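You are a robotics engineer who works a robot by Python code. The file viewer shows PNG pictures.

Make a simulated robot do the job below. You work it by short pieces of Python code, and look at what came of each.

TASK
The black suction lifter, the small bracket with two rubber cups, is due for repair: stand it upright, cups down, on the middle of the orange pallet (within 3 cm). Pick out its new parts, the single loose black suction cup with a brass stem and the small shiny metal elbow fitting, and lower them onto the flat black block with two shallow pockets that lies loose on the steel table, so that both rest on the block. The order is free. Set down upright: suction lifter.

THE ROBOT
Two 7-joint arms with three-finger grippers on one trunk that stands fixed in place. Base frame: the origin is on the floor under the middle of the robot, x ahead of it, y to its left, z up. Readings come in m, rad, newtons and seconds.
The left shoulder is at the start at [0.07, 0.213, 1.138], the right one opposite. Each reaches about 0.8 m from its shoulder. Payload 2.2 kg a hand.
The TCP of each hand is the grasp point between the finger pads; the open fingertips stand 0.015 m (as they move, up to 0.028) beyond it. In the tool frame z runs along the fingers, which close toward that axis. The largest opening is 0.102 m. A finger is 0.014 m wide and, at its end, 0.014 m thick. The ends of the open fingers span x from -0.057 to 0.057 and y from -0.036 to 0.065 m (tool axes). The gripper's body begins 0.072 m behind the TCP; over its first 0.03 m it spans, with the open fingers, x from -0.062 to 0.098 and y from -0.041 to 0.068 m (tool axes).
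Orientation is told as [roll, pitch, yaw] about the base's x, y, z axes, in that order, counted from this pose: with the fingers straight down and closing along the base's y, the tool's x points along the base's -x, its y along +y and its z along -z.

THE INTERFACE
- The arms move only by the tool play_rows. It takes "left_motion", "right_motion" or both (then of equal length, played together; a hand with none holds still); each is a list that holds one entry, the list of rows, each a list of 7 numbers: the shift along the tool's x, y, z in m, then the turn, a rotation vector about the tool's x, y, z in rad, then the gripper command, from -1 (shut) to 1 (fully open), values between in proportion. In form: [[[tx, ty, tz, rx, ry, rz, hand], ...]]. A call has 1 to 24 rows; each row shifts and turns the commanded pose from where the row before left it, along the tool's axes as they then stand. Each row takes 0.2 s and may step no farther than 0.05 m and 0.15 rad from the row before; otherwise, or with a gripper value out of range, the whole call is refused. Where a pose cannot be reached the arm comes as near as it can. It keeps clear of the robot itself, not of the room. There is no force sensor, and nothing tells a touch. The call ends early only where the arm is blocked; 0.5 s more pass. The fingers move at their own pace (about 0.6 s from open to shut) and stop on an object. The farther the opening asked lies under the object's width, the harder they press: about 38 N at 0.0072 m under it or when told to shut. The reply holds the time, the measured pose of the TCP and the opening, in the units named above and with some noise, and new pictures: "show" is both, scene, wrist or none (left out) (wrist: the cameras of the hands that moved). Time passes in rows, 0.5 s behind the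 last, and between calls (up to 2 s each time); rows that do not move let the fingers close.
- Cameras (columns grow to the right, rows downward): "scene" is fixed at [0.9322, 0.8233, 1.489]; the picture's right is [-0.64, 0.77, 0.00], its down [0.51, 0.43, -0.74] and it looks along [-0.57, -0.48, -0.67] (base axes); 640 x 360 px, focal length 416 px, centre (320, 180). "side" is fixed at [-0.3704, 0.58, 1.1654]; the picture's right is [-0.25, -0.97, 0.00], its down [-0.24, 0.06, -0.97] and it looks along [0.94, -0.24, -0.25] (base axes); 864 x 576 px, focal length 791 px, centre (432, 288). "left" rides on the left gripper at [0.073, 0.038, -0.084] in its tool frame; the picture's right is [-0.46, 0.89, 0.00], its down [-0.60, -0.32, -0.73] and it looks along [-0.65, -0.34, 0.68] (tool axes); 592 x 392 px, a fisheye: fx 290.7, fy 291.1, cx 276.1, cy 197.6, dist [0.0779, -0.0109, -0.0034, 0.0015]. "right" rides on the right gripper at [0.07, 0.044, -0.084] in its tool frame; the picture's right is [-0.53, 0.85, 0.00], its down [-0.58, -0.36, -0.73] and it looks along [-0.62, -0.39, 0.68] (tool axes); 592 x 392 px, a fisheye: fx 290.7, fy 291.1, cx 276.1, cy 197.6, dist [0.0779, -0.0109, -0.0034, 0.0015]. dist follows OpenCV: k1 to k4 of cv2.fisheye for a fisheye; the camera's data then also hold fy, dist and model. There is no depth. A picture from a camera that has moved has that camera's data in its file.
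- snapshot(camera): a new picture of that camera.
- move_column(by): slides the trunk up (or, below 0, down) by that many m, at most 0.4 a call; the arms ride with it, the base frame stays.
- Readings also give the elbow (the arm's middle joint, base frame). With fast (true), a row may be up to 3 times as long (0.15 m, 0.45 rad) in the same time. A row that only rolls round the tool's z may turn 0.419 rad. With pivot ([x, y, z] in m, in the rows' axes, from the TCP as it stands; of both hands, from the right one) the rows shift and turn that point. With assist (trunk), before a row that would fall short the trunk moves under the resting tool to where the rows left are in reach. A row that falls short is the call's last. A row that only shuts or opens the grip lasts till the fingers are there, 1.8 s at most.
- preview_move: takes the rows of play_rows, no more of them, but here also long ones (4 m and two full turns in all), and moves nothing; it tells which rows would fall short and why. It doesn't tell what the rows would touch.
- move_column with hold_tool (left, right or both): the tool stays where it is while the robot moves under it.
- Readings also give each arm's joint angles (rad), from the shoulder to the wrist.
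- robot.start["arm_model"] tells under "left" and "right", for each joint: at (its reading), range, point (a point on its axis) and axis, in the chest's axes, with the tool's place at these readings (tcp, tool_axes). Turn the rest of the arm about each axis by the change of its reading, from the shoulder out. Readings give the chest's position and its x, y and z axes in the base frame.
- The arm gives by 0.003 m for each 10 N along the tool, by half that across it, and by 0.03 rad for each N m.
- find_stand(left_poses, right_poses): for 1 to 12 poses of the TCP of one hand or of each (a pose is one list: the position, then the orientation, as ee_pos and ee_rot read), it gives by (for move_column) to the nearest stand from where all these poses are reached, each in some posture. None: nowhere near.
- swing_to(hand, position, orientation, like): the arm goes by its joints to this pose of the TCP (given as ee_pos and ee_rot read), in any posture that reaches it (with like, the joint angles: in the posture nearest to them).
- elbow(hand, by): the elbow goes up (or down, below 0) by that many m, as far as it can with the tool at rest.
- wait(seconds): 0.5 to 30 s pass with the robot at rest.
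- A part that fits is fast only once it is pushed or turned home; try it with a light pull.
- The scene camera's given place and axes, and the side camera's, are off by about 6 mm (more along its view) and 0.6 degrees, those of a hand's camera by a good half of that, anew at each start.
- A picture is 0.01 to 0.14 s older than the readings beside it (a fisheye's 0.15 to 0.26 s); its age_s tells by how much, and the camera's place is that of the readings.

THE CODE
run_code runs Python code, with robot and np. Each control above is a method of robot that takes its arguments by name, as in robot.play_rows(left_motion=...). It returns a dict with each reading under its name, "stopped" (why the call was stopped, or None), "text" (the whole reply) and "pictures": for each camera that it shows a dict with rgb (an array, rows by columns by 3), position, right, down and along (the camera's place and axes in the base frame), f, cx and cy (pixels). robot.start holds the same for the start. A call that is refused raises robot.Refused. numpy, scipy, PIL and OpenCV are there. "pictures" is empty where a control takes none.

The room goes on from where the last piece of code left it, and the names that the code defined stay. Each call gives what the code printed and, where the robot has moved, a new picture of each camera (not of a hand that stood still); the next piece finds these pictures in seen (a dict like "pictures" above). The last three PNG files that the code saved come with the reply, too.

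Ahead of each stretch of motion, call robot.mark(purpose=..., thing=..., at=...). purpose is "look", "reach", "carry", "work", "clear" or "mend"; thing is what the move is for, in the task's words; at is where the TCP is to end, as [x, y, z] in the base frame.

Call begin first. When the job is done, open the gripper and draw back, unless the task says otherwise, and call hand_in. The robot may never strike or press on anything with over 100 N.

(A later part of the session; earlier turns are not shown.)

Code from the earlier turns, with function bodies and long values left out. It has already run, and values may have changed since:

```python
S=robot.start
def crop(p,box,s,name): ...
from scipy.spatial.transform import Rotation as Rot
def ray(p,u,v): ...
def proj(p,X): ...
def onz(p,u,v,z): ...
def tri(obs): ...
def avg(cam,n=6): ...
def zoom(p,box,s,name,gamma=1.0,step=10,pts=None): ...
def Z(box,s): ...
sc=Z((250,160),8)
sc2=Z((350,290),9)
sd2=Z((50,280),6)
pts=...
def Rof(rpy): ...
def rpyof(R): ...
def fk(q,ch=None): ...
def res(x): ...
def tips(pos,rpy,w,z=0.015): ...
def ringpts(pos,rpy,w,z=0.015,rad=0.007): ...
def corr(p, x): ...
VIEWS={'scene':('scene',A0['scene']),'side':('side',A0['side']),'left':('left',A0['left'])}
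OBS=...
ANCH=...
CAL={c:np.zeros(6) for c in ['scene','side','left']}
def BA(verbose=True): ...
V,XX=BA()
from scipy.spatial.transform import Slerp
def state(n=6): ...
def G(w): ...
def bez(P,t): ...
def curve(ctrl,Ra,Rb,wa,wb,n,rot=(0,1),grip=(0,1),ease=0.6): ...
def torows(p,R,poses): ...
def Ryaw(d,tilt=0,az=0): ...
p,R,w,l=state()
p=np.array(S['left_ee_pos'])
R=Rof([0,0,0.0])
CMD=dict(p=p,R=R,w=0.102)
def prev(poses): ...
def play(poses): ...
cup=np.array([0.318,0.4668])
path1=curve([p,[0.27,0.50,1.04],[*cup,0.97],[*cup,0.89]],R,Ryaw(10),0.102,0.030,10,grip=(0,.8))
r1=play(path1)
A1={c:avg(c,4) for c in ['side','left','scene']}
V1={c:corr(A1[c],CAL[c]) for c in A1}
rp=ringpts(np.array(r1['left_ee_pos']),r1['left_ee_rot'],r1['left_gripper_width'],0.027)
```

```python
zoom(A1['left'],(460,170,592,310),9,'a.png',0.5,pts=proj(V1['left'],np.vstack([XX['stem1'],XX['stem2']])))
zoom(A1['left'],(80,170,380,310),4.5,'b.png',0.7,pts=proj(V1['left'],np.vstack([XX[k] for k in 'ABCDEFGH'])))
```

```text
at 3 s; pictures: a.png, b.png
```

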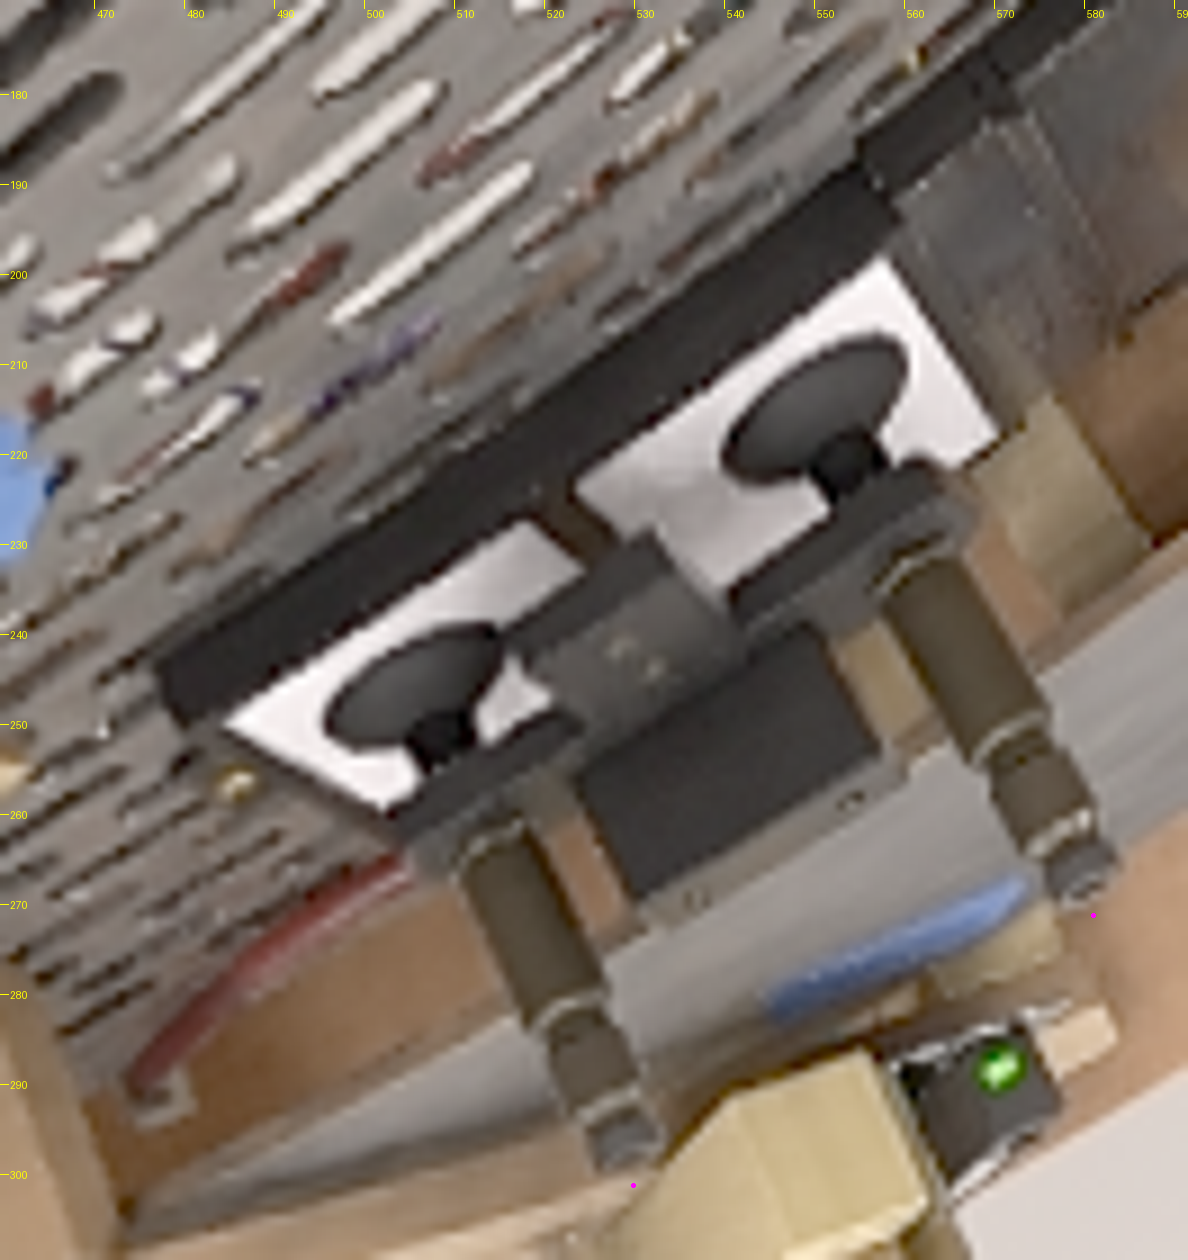

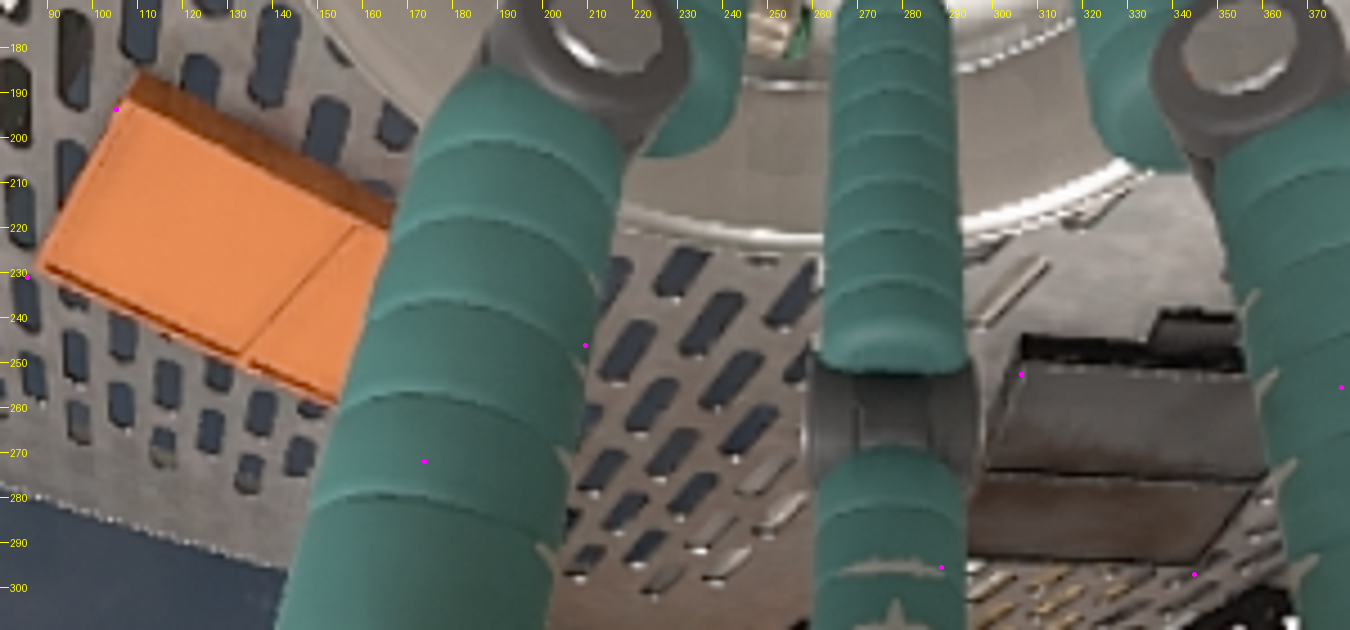

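```python
VIEWS['l1']=('left',A1['left'])
l1a=Z((460,170),9);l1b=Z((80,170),4.5);l1c=Z((150,30),4.5);sc4=Z((365,298),15);s1=Z((300,330),6)
OBS['stem1']['l1']=l1a(632,1158);OBS['stem2']['l1']=l1a(1085,888)
OBS['cuptop']['l1']=l1c(580,358)
OBS['A']['l1']=l1b(33,268);OBS['B']['l1']=l1b(127,93);OBS['E']['l1']=l1b(1018,361);OBS['G']['l1']=l1b(1195,566)
OBS['elb_green']['l1']=(*l1c(488,660),1.5)
OBS['bs1']=dict(scene=sc4(607,387),l1=l1a(697,898));OBS['bs2']=dict(scene=sc4(833,385),l1=l1a(851,798))
OBS['ts1']=dict(scene=sc4(623,173),l1=l1a(622,650));OBS['ts2']=dict(scene=sc4(645,288),l1=l1a(655,665))
OBS['tabL']=dict(scene=sc4(520,145),l1=l1a(520,660));OBS['tabR']=dict(scene=sc4(702,135),l1=l1a(668,562))
OBS['blkFL']=dict(scene=(*sc4(535,342),1.5),l1=l1a(635,905));OBS['blkFR']=dict(scene=sc4(885,330),l1=l1a(883,750))
OBS['white']=dict(scene=sc2(213,313),l1=l1a(222,722),side=sd2(770,627))
T1=tips(np.array(r1['left_ee_pos']),r1['left_ee_rot'],0.030,0.028)
p1=proj(V1['left'],tips(np.array(r1['left_ee_pos']),r1['left_ee_rot'],0.028,0.027));q1=proj(V1['side'],tips(np.array(r1['left_ee_pos']),r1['left_ee_rot'],0.028,0.027))
ANCH+= [('l1',T1[0],p1[0]+[2.5,-2.7],1.2),('l1',T1[1],p1[1]+[.5,-1.2],1.2),('l1',T1[2],p1[2]+[-1,-2.7],1.2),
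 ('side',T1[0],q1[0]+[-1,.5],.6),('side',T1[1],q1[1]+[.4,.2],.6),('side',T1[2],q1[2]+[1.2,.7],.6)]
V,XX=BA()
lc=(XX['stem1']+XX['stem2'])/2;la=XX['stem2']-XX['stem1'];la[2]=0;print(np.linalg.norm(la));la/=np.linalg.norm(la);ln=np.array([la[1],-la[0],0]);lc[2]=0
def L(X): return np.round([ (X-lc)@la,(X-lc)@ln,X[2]],4)
print(lc,la,ln)
for k in ['stem1','stem2','bs1','bs2','ts1','ts2','tabL','tabR','blkFL','blkFR','white']:print(k,L(XX[k]))
zt=XX['bs1'][2]
for a in [(555,470),(915,465)]:print('rear',L(onz(V['scene'],*sc4(*a),zt)))
for a in [(345,598),(1062,565),(290,385),(1105,350)]:print('bar',L(onz(V['scene'],*sc4(*a),XX['ts1'][2])))
```

```text
scene [ 0.0031  0.0008 -0.0011  0.0022  0.0008  0.0014]
side [-0.0014 -0.0014 -0.0025 -0.0078  0.0018  0.0006]
left [-0.0014  0.0021  0.0022 -0.0035 -0.0002 -0.0027]
A [0.3977 0.2206 0.8054] {'scene': [0.1, -0.0], 'side': [0.1, 0.1], 'left': [0.5, -0.0], 'l1': [-0.1, 0.1]}
B [0.3573 0.2926 0.8058] {'scene': [-0.1, 0.3], 'side': [-1.0, 1.1], 'left': [-0.9, 0.2], 'l1': [-0.4, 0.6]}
C [0.4585 0.3483 0.8061] {'scene': [-0.3, -0.2], 'side': [-0.3, 0.0], 'left': [-0.2, -0.1]}
D [0.4976 0.2769 0.8068] {'scene': [-0.2, -0.5], 'side': [0.3, -0.2], 'left': [1.1, -0.8]}
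E [0.501  0.4409 0.8051] {'scene': [-0.0, -0.5], 'side': [0.2, 1.0], 'left': [0.0, 0.7], 'l1': [0.4, 0.2]}
F [0.5375 0.5165 0.8043] {'scene': [0.2, 0.2], 'side': [0.4, -0.3], 'left': [0.3, -0.4]}
G [0.6406 0.4669 0.804 ] {'scene': [-0.2, -0.1], 'side': [-0.2, -0.2], 'left': [-0.1, -0.3], 'l1': [-0.1, -0.1]}
H [0.606  0.3923 0.8039] {'scene': [-0.3, -0.2], 'side': [-0.3, -0.0], 'left': [-0.2, -0.3]}
cuptop [0.3166 0.467  0.8346] {'scene': [0.5, -0.2], 'side': [0.0, 0.3], 'left': [-0.0, 0.1], 'l1': [-0.0, 0.1]}
elb_brass [0.3458 0.4383 0.8213] {'scene': [0.2, -0.2], 'side': [0.2, 0.1], 'left': [0.3, 0.2]}
elb_green [0.3756 0.4335 0.8183] {'scene': [0.5, -0.1], 'side': [0.2, 0.4], 'left': [0.0, 0.1], 'l1': [0.6, 2.0]}
stem1 [0.5838 0.6893 0.8851] {'scene': [0.3, 0.1], 'side': [0.1, 0.2], 'l1': [-0.1, 0.3]}
stem2 [0.5377 0.7399 0.885 ] {'scene': [-0.3, -0.0], 'side': [-0.1, 0.3], 'l1': [0.2, 0.3]}
blue [0.5315 0.6058 0.7971] {'scene': [0.1, -0.0], 'side': [-0.3, 0.2], 'left': [-0.5, 0.4]}
tanL [0.6139 0.5727 0.8028] {'scene': [0.1, 0.3], 'side': [0.1, -0.6], 'left': [-0.3, -0.8]}
post_bolt [0.2736 0.6654 0.8036] {'side': [-0.1, -0.0], 'left': [-0.2, 0.1]}
scr1 [0.2959 0.6805 0.8313] {'side': [0.1, 0.0], 'left': [0.1, -0.0]}
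scr2 [0.2756 0.7093 0.832 ] {'side': [0.0, 0.0], 'left': [0.1, -0.0]}
bs1 [0.5705 0.7072 0.8576] {'scene': [0.1, 0.0], 'l1': [-0.1, 0.0]}
bs2 [0.5543 0.7258 0.8571] {'scene': [-0.1, 0.0], 'l1': [0.0, -0.0]}
ts1 [0.5341 0.6903 0.8365] {'scene': [-0.1, 0.0], 'l1': [0.0, -0.0]}
ts2 [0.5441 0.7002 0.8353] {'scene': [0.3, -0.0], 'l1': [-0.2, 0.1]}
tabL [0.5367 0.6778 0.8327] {'scene': [-0.4, -0.0], 'l1': [0.2, -0.1]}
tabR [0.5216 0.6941 0.8329] {'scene': [-0.0, 0.0], 'l1': [0.0, -0.0]}
blkFL [0.5702 0.6978 0.856 ] {'scene': [-0.0, -0.0], 'l1': [0.0, -0.0]}
blkFR [0.5443 0.7267 0.8561] {'scene': [-0.1, 0.0], 'l1': [0.1, -0.0]}
white [0.5804 0.6565 0.809 ] {'scene': [0.5, 0.2], 'l1': [-0.0, 0.1], 'side': [0.3, -0.0]}
[[1.3, -0.2], [0.4, -0.3], [-0.6, 0.0], [0.2, -1.3], [-0.5, 0.1], [0.4, 0.1], [0.0, 0.3], [-0.3, -0.1], [0.1, 0.2], [-2.6, -0.6], [-0.1, -0.7], [3.5, -0.6], [-0.7, -0.8], [0.0, -0.6], [0.6, -0.9], [0.1, -0.2], [-0.2, -0.5], [-0.4, -0.3]]
0.06847051647517985
[0.56074001 0.71456068 0.        ] [-0.67381266  0.73890223  0.        ] [0.73890223 0.67381266 0.        ]
stem1 [-0.0342  0.      0.8851]
stem2 [ 0.0342 -0.      0.885 ]
bs1 [-0.012   0.0023  0.8576]
bs2 [0.0127 0.0029 0.8571]
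ts1 [-0.     -0.036   0.8365]
ts2 [ 6.000e-04 -2.200e-02  8.353e-01]
tabL [-0.0109 -0.0425  0.8327]
tabR [ 0.0112 -0.0427  0.8329]
blkFL [-0.0188 -0.0043  0.856 ]
blkFR [ 0.02   -0.004   0.8561]
white [-0.0561 -0.0246  0.809 ]
rear [-0.0198  0.0117  0.8576]
rear [0.0194 0.0129 0.8576]
bar [-0.0409  0.0145  0.8365]
bar [0.0391 0.0141 0.8365]
bar [-0.0429 -0.0111  0.8365]
bar [ 0.0505 -0.0113  0.8365]
at 3 s; pictures: none, as the robot has not moved
```

```python
g=np.array([0.3168,0.4667,0.851])
robot.mark(purpose='reach',thing='loose black suction cup with a brass stem',at=g.tolist())
path=curve([CMD['p'],[g[0],g[1],0.875],g],CMD['R'],CMD['R'],0.03,0.03,4)+[(g,CMD['R'],0.03),(g,CMD['R'],0.005)]
r2=play(path)
A2={c:avg(c,3) for c in ['side','left']}
zoom(A2['side'],(300,360,470,490),6,'a.png',0.8)
zoom(A2['left'],(180,70,380,260),5,'b.png',0.7)
```

```text
t: 4.4
left_ee_pos: [0.3172, 0.4669, 0.8515]
left_ee_rot: [0.003, -0.001, 0.174]
left_gripper_width: 0.0087
left_joint angles: [1.656, -0.112, 1.89, 2.007, 1.625, 1.251, 1.426]
left_elbow: [0.3714, 0.2077, 1.1544]
right_ee_pos: [0.4559, 0.0484, 1.1278]
right_ee_rot: [0.0, 0.0, 0.0]
right_gripper_width: 0.0997
right_joint angles: [1.859, 0.012, -1.251, 1.223, -1.395, 1.963, -1.848]
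right_elbow: [0.3578, -0.1898, 1.2283]
left joints allow a turn about the tool's z of: [4.363, -1.571]
trunk travel left (down, up): [-0.675, 0.265]
chest position: [0.0002, -0.0007, 1.1365]
chest axes: [[1.0, 0.0, 0.0], [0.0, 1.0, 0.0], [0.0, 0.0, 1.0]]
aim [0.3168 0.4667 0.851 ] [0.    0.    0.175]
at 4 s; pictures: scene, left, side, a.png, b.png
```

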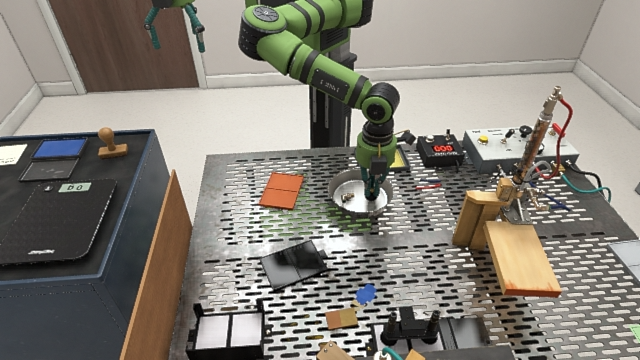

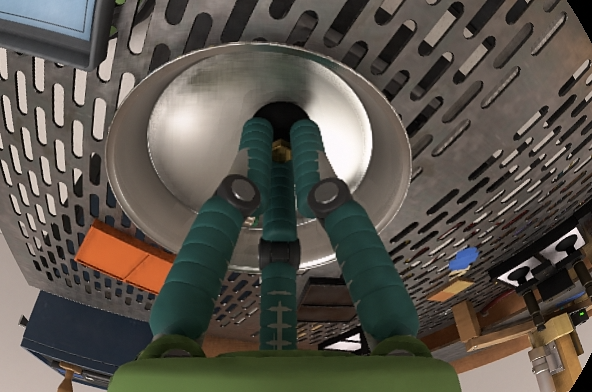

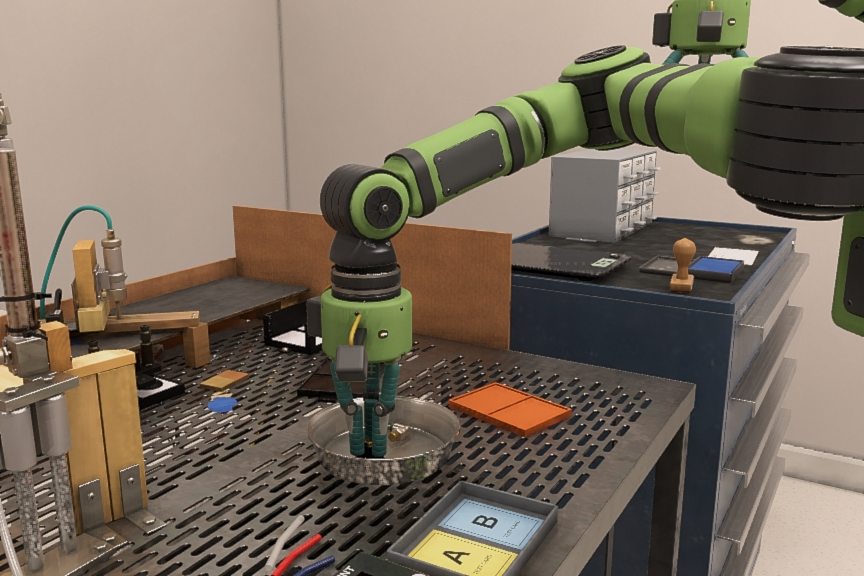

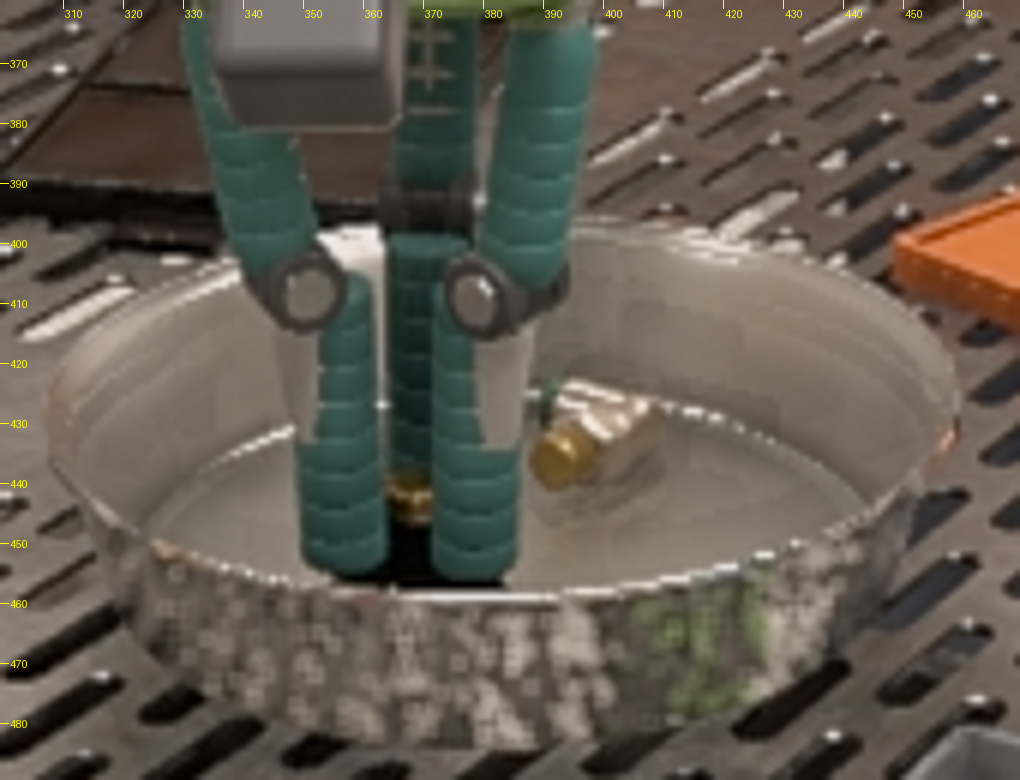

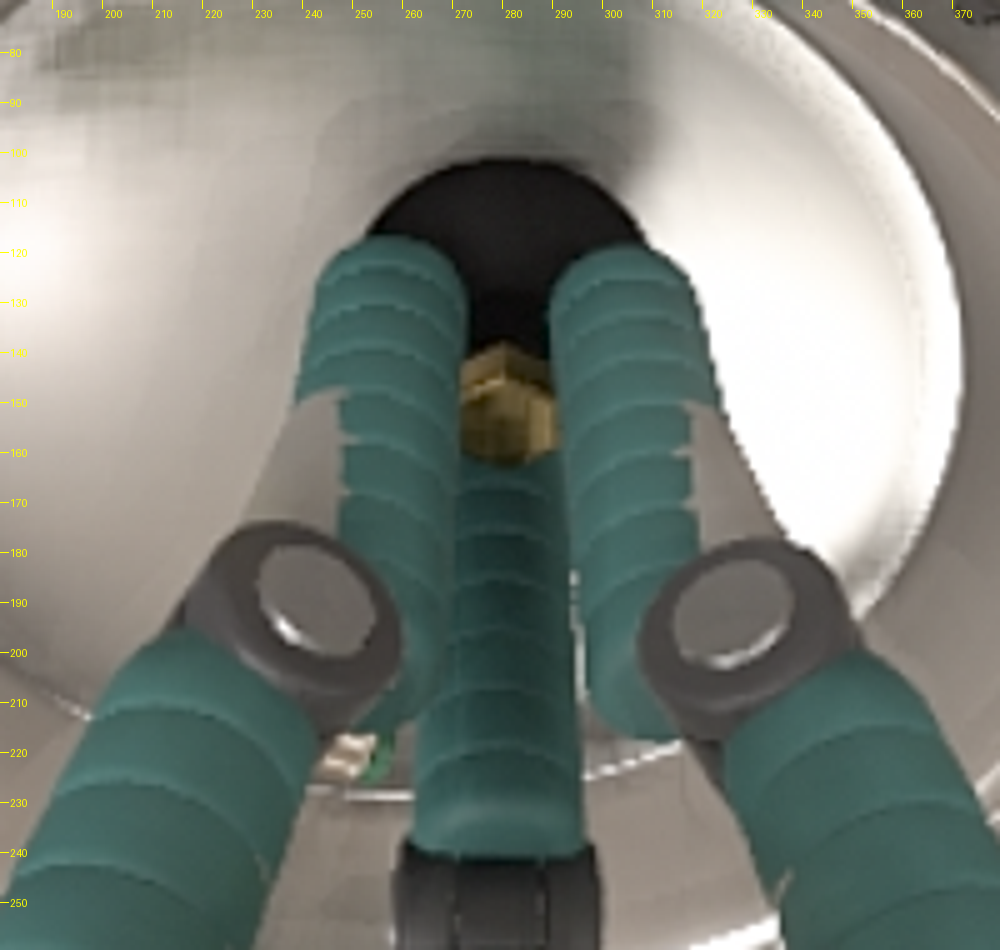

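```python
EF=(XX['E']+XX['F'])/2;GH=(XX['G']+XX['H'])/2
pk1=EF*.75+GH*.25;pk2=EF*.25+GH*.75;print(pk1,pk2)
a=CMD['p'];h=np.array([pk1[0],pk1[1],0.856])
path=curve([a,a+[0,0,.10],[0.43,0.467,0.93],h+[0,0,.085],h],CMD['R'],Ryaw(10),0.005,0.005,13)
print(np.round([q[0] for q in path],3));prev(path)
robot.mark(purpose='carry',thing='loose black suction cup with a brass stem',at=[pk1[0],pk1[1],0.842])
r3=play(path)
A3={c:avg(c,4) for c in ['side','left','scene']}
V3={c:corr(A3[c],CAL[c]) for c in A3}
pp=np.vstack([XX[k] for k in 'EFGH']+[[pk1[0],pk1[1],0.802]])
zoom(A3['side'],(280,320,400,410),10,'a.png',0.6,pts=proj(V3['side'],pp))
zoom(A3['left'],(140,20,420,260),4.5,'b.png',0.6,pts=proj(V3['left'],pp))
zoom(A3['side'],(370,405,430,460),16,'c.png',0.7,step=5)
```

```text
[0.54528764 0.46640561 0.80450314] [0.59728355 0.44185325 0.80411407]
[[0.318 0.467 0.864]
 [0.322 0.467 0.881]
 [0.334 0.467 0.9  ]
 [0.355 0.467 0.916]
 [0.382 0.467 0.924]
 [0.412 0.467 0.928]
 [0.443 0.467 0.928]
 [0.473 0.467 0.924]
 [0.501 0.467 0.916]
 [0.524 0.466 0.903]
 [0.538 0.466 0.886]
 [0.544 0.466 0.869]
 [0.545 0.466 0.856]]
n 13 max step 0.0308 0.0
every row is in reach
t: 7.5
left_ee_pos: [0.5455, 0.4654, 0.8562]
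left_ee_rot: [0.003, -0.001, 0.174]
left_gripper_width: 0.0087
left_joint angles: [1.55, 0.04, 1.805, 0.953, 1.449, 1.367, 2.334]
left_elbow: [0.3686, 0.2545, 1.1234]
right_ee_pos: [0.456, 0.0485, 1.1278]
right_ee_rot: [0.0, 0.0, 0.0]
right_gripper_width: 0.0997
right_joint angles: [1.859, 0.012, -1.251, 1.223, -1.395, 1.963, -1.848]
right_elbow: [0.3578, -0.1898, 1.2283]
left joints allow a turn about the tool's z of: [5.411, -0.524]
trunk travel left (down, up): [-0.675, 0.265]
chest position: [0.0003, -0.0006, 1.1365]
chest axes: [[1.0, 0.0, -0.0001], [0.0, 1.0, -0.0001], [0.0001, 0.0001, 1.0]]
aim [0.5453 0.4664 0.856 ] [0.    0.    0.175]
at 7 s; pictures: scene, left, side, a.png, b.png, c.png
```

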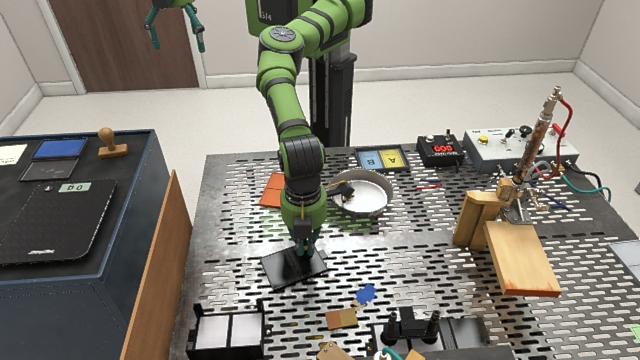

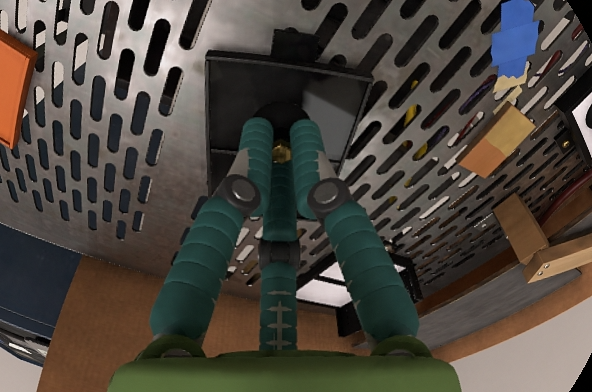

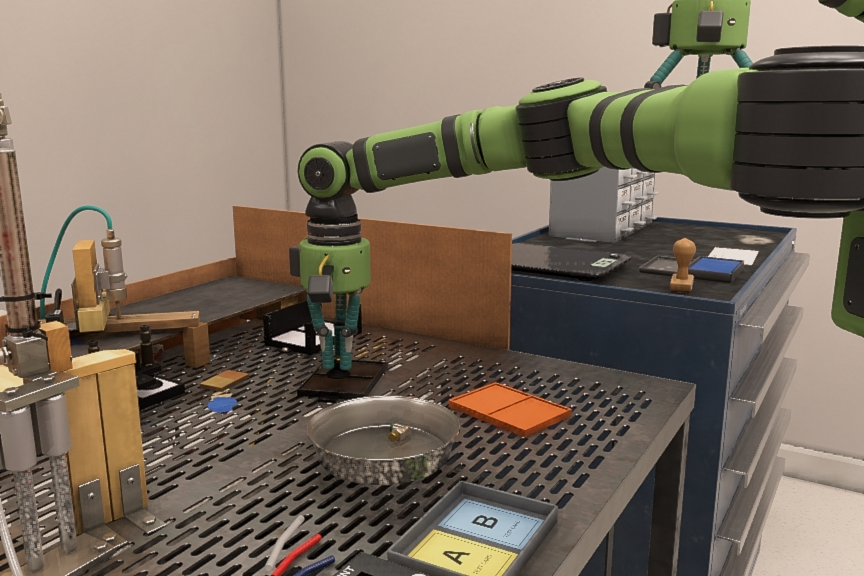

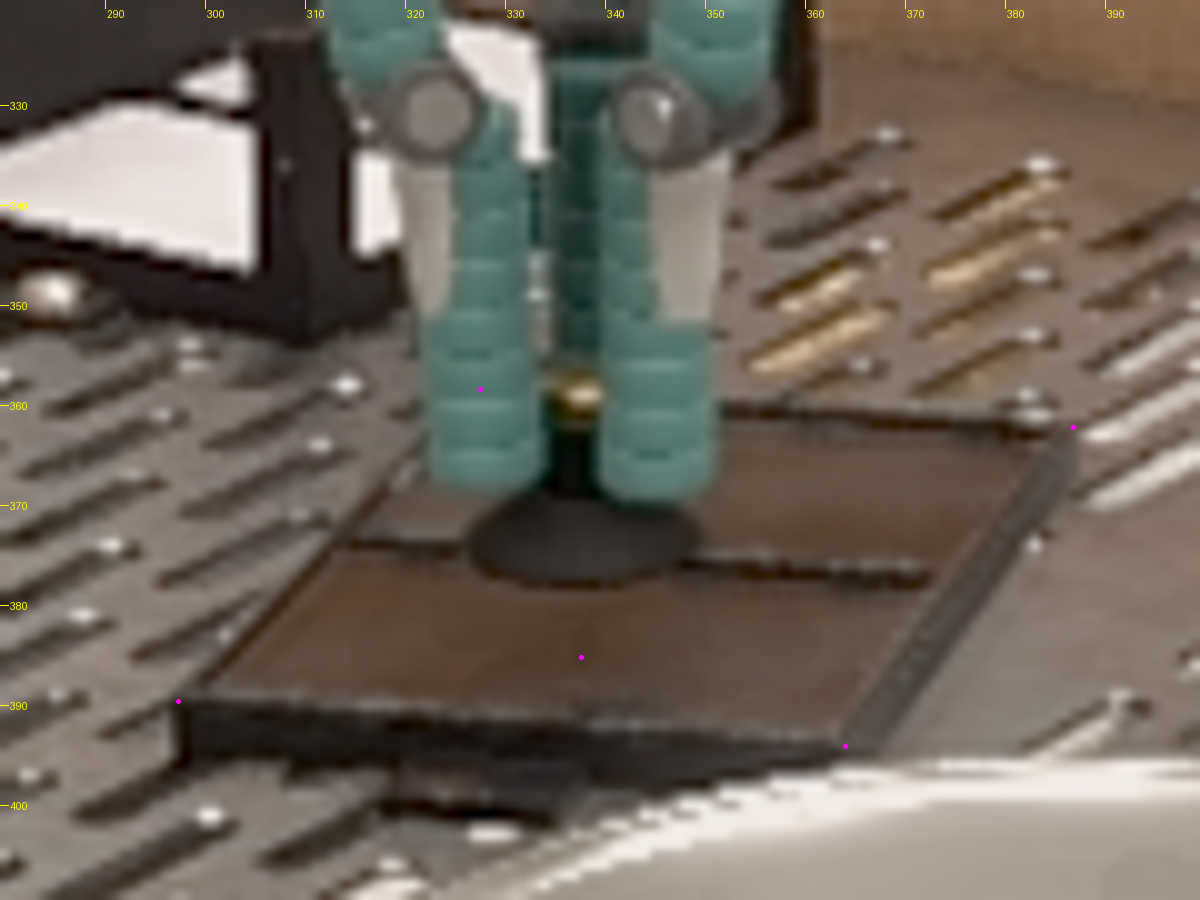

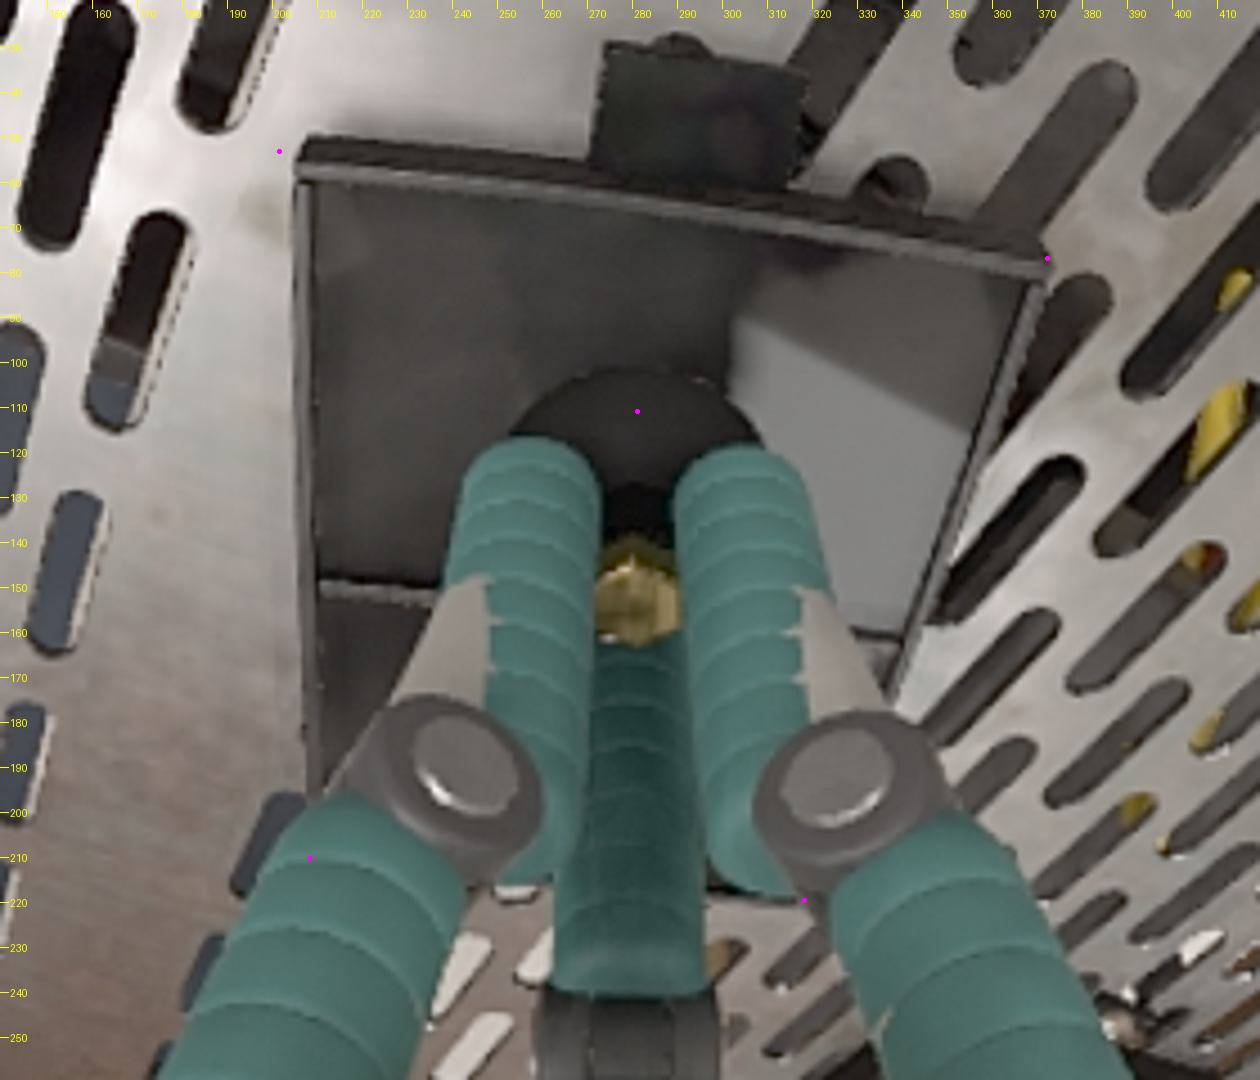

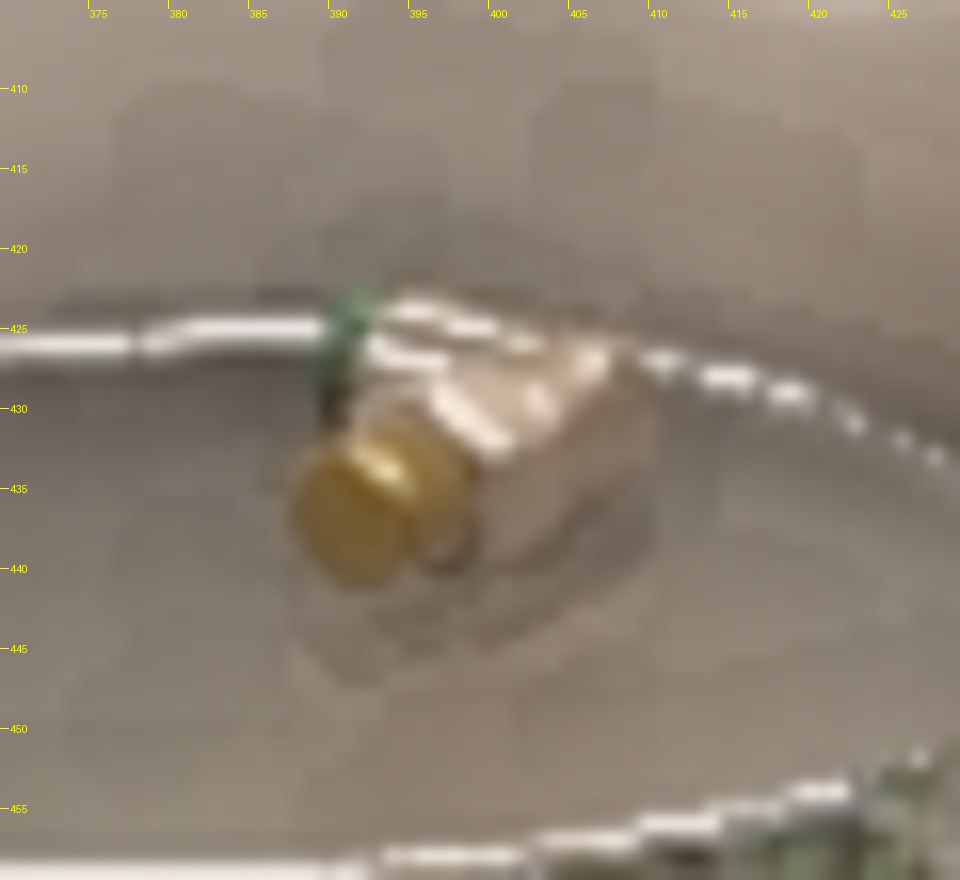

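```python
g=np.array([pk1[0],pk1[1],0.8420])
robot.mark(purpose='carry',thing='loose black suction cup with a brass stem',at=g.tolist())
path=curve([CMD['p'],g],CMD['R'],CMD['R'],0.005,0.005,3)+[(g,CMD['R'],0.005),(g,CMD['R'],0.028)]
r4=play(path)
A4={c:avg(c,3) for c in ['side','left']}
zoom(A4['side'],(280,320,400,410),10,'a.png',0.6)
zoom(A4['left'],(140,20,420,260),4,'b.png',0.6)
```

```text
t: 8.7
left_ee_pos: [0.5477, 0.4655, 0.8408]
left_ee_rot: [0.001, -0.001, 0.172]
left_gripper_width: 0.0257
left_joint angles: [1.522, 0.054, 1.817, 0.923, 1.461, 1.346, 2.344]
left_elbow: [0.3666, 0.2551, 1.1148]
right_ee_pos: [0.4561, 0.0486, 1.1277]
right_ee_rot: [0.0, 0.0, 0.0]
right_gripper_width: 0.0997
right_joint angles: [1.859, 0.012, -1.251, 1.223, -1.395, 1.963, -1.848]
right_elbow: [0.3578, -0.1898, 1.2283]
left joints allow a turn about the tool's z of: [5.411, -0.524]
trunk travel left (down, up): [-0.675, 0.265]
chest position: [0.0004, -0.0005, 1.1364]
chest axes: [[1.0, 0.0, -0.0002], [0.0, 1.0, -0.0002], [0.0002, 0.0002, 1.0]]
aim [0.5453 0.4664 0.842 ] [0.    0.    0.175]
at 9 s; pictures: scene, left, side, a.png, b.png
```

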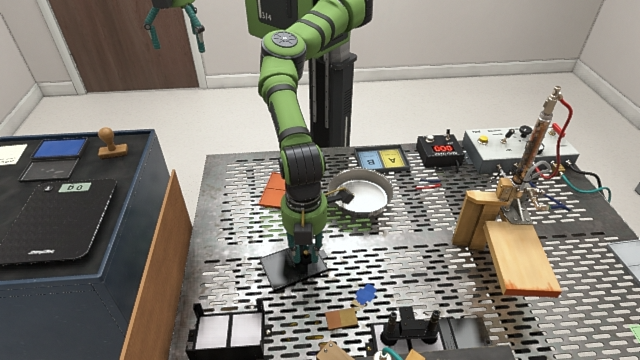

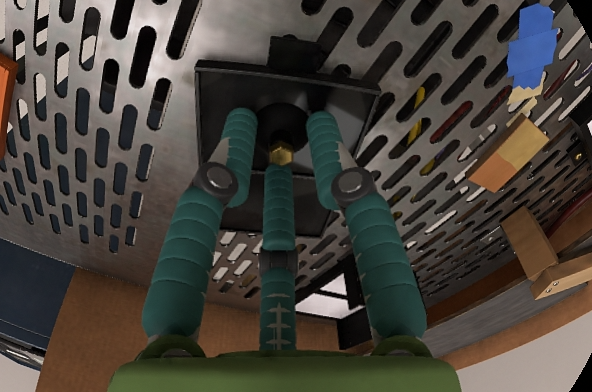

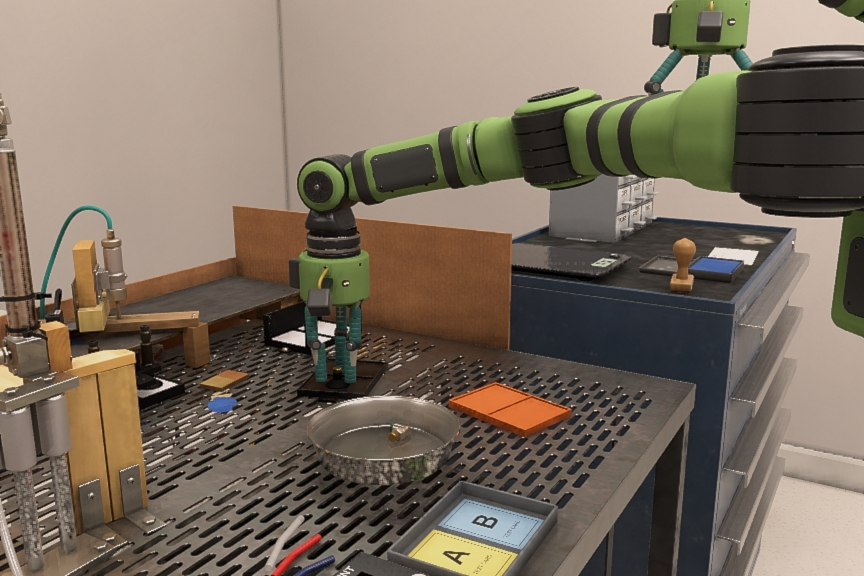

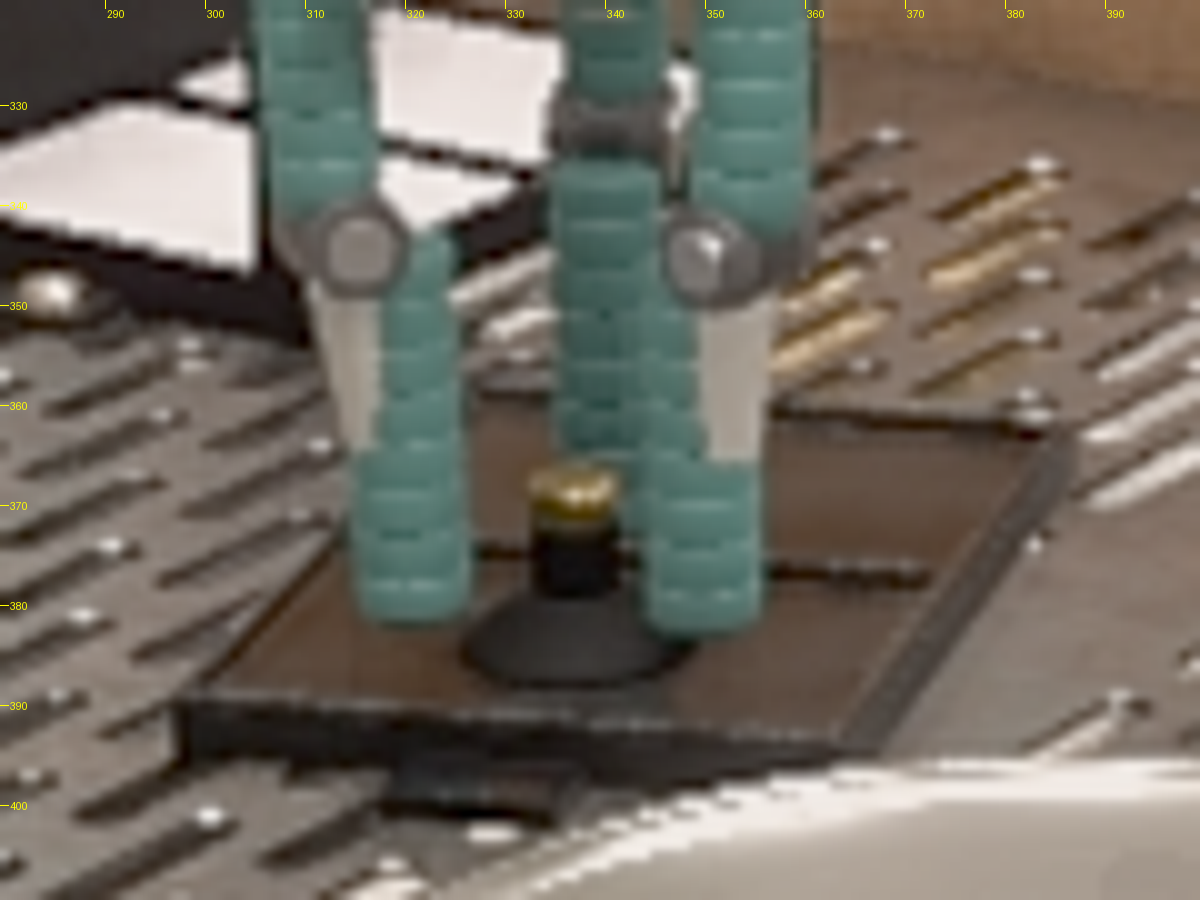

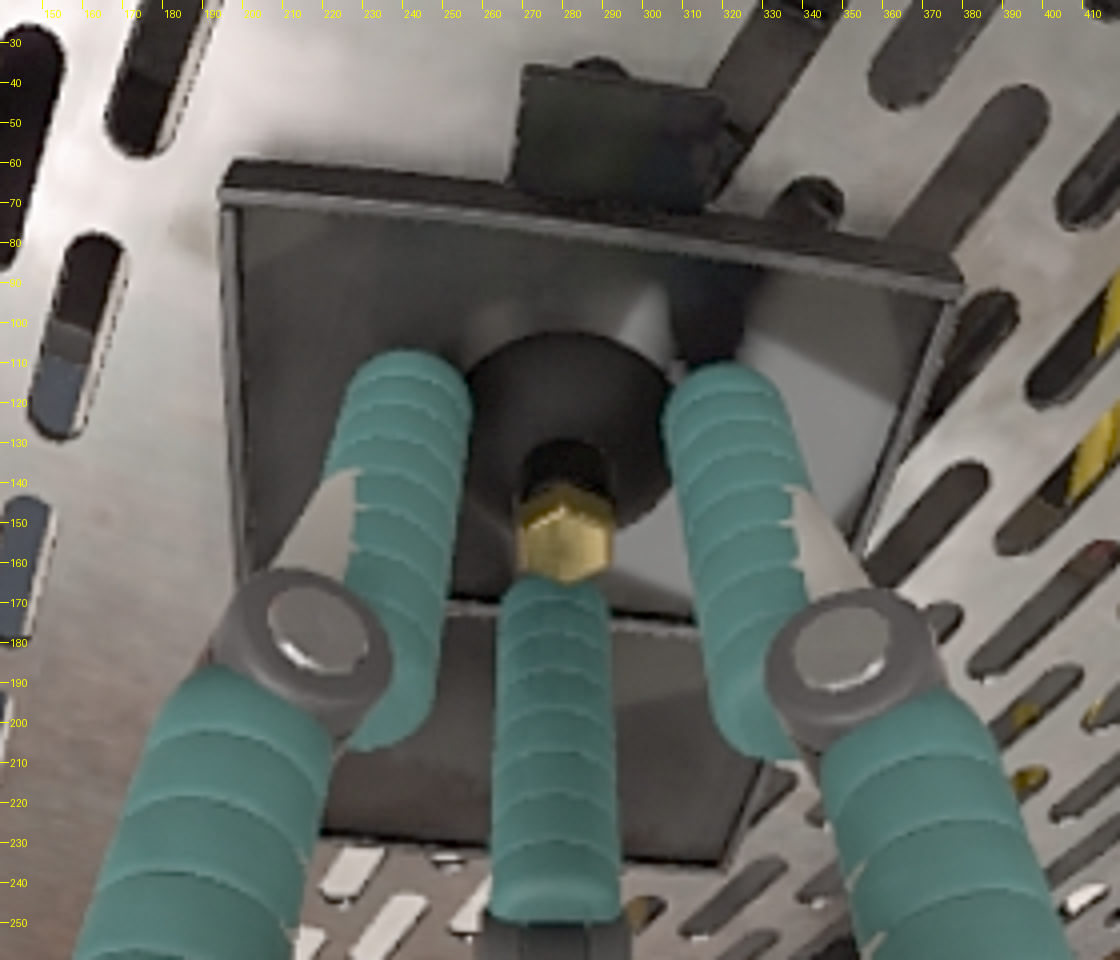

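```python
a=CMD['p'];h=np.array([0.363,0.4238,0.872])
path=curve([a,a+[0,0,.095],[0.45,0.445,0.91],h+[0,0,.06],h],CMD['R'],Ryaw(4),0.028,0.030,11,rot=(.2,.9),grip=(.3,.5))
path=[(p,R,0.028 if i<3 else 0.032) for i,(p,R,w) in enumerate(path)]
print(np.round([q[0] for q in path],3));prev(path)
robot.mark(purpose='reach',thing='small shiny metal elbow fitting',at=[0.363,0.4238,0.842])
r5=play(path)
A5={c:avg(c,4) for c in ['side','left','scene']}
V5={c:corr(A5[c],CAL[c]) for c in A5}
ec=np.array([0.363,0.4215,0.8195])
pp=np.vstack([XX['elb_brass'],XX['elb_green'],ec])
zoom(A5['side'],(340,370,470,470),9,'a.png',0.7,pts=proj(V5['side'],pp))
zoom(A5['left'],(210,50,350,180),8,'b.png',0.8,pts=proj(V5['left'],pp))
```

```text
[[0.545 0.466 0.855]
 [0.54  0.465 0.873]
 [0.527 0.462 0.892]
 [0.505 0.457 0.906]
 [0.478 0.451 0.913]
 [0.449 0.444 0.916]
 [0.421 0.438 0.915]
 [0.395 0.432 0.91 ]
 [0.375 0.427 0.9  ]
 [0.365 0.424 0.884]
 [0.363 0.424 0.872]]
n 11 max step 0.0296 0.018
every row is in reach
t: 12.1
left_ee_pos: [0.3623, 0.4225, 0.8711]
left_ee_rot: [0.001, 0.0, 0.072]
left_gripper_width: 0.0295
left_joint angles: [1.936, -0.178, 2.117, 1.993, 1.401, 1.004, 1.548]
left_elbow: [0.3567, 0.1826, 1.2305]
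right_ee_pos: [0.4557, 0.0483, 1.1279]
right_ee_rot: [0.0, 0.0, 0.0]
right_gripper_width: 0.0997
right_joint angles: [1.857, 0.014, -1.251, 1.225, -1.395, 1.963, -1.848]
right_elbow: [0.3565, -0.1925, 1.2311]
left joints allow a turn about the tool's z of: [5.061, -1.396]
trunk travel left (down, up): [-0.675, 0.265]
chest position: [-0.0004, 0.0006, 1.1375]
chest axes: [[1.0, 0.0, 0.0001], [0.0, 1.0, 0.0001], [-0.0001, -0.0001, 1.0]]
aim [0.363  0.4238 0.872 ] [0.   0.   0.07]
at 12 s; pictures: scene, left, side, a.png, b.png
```

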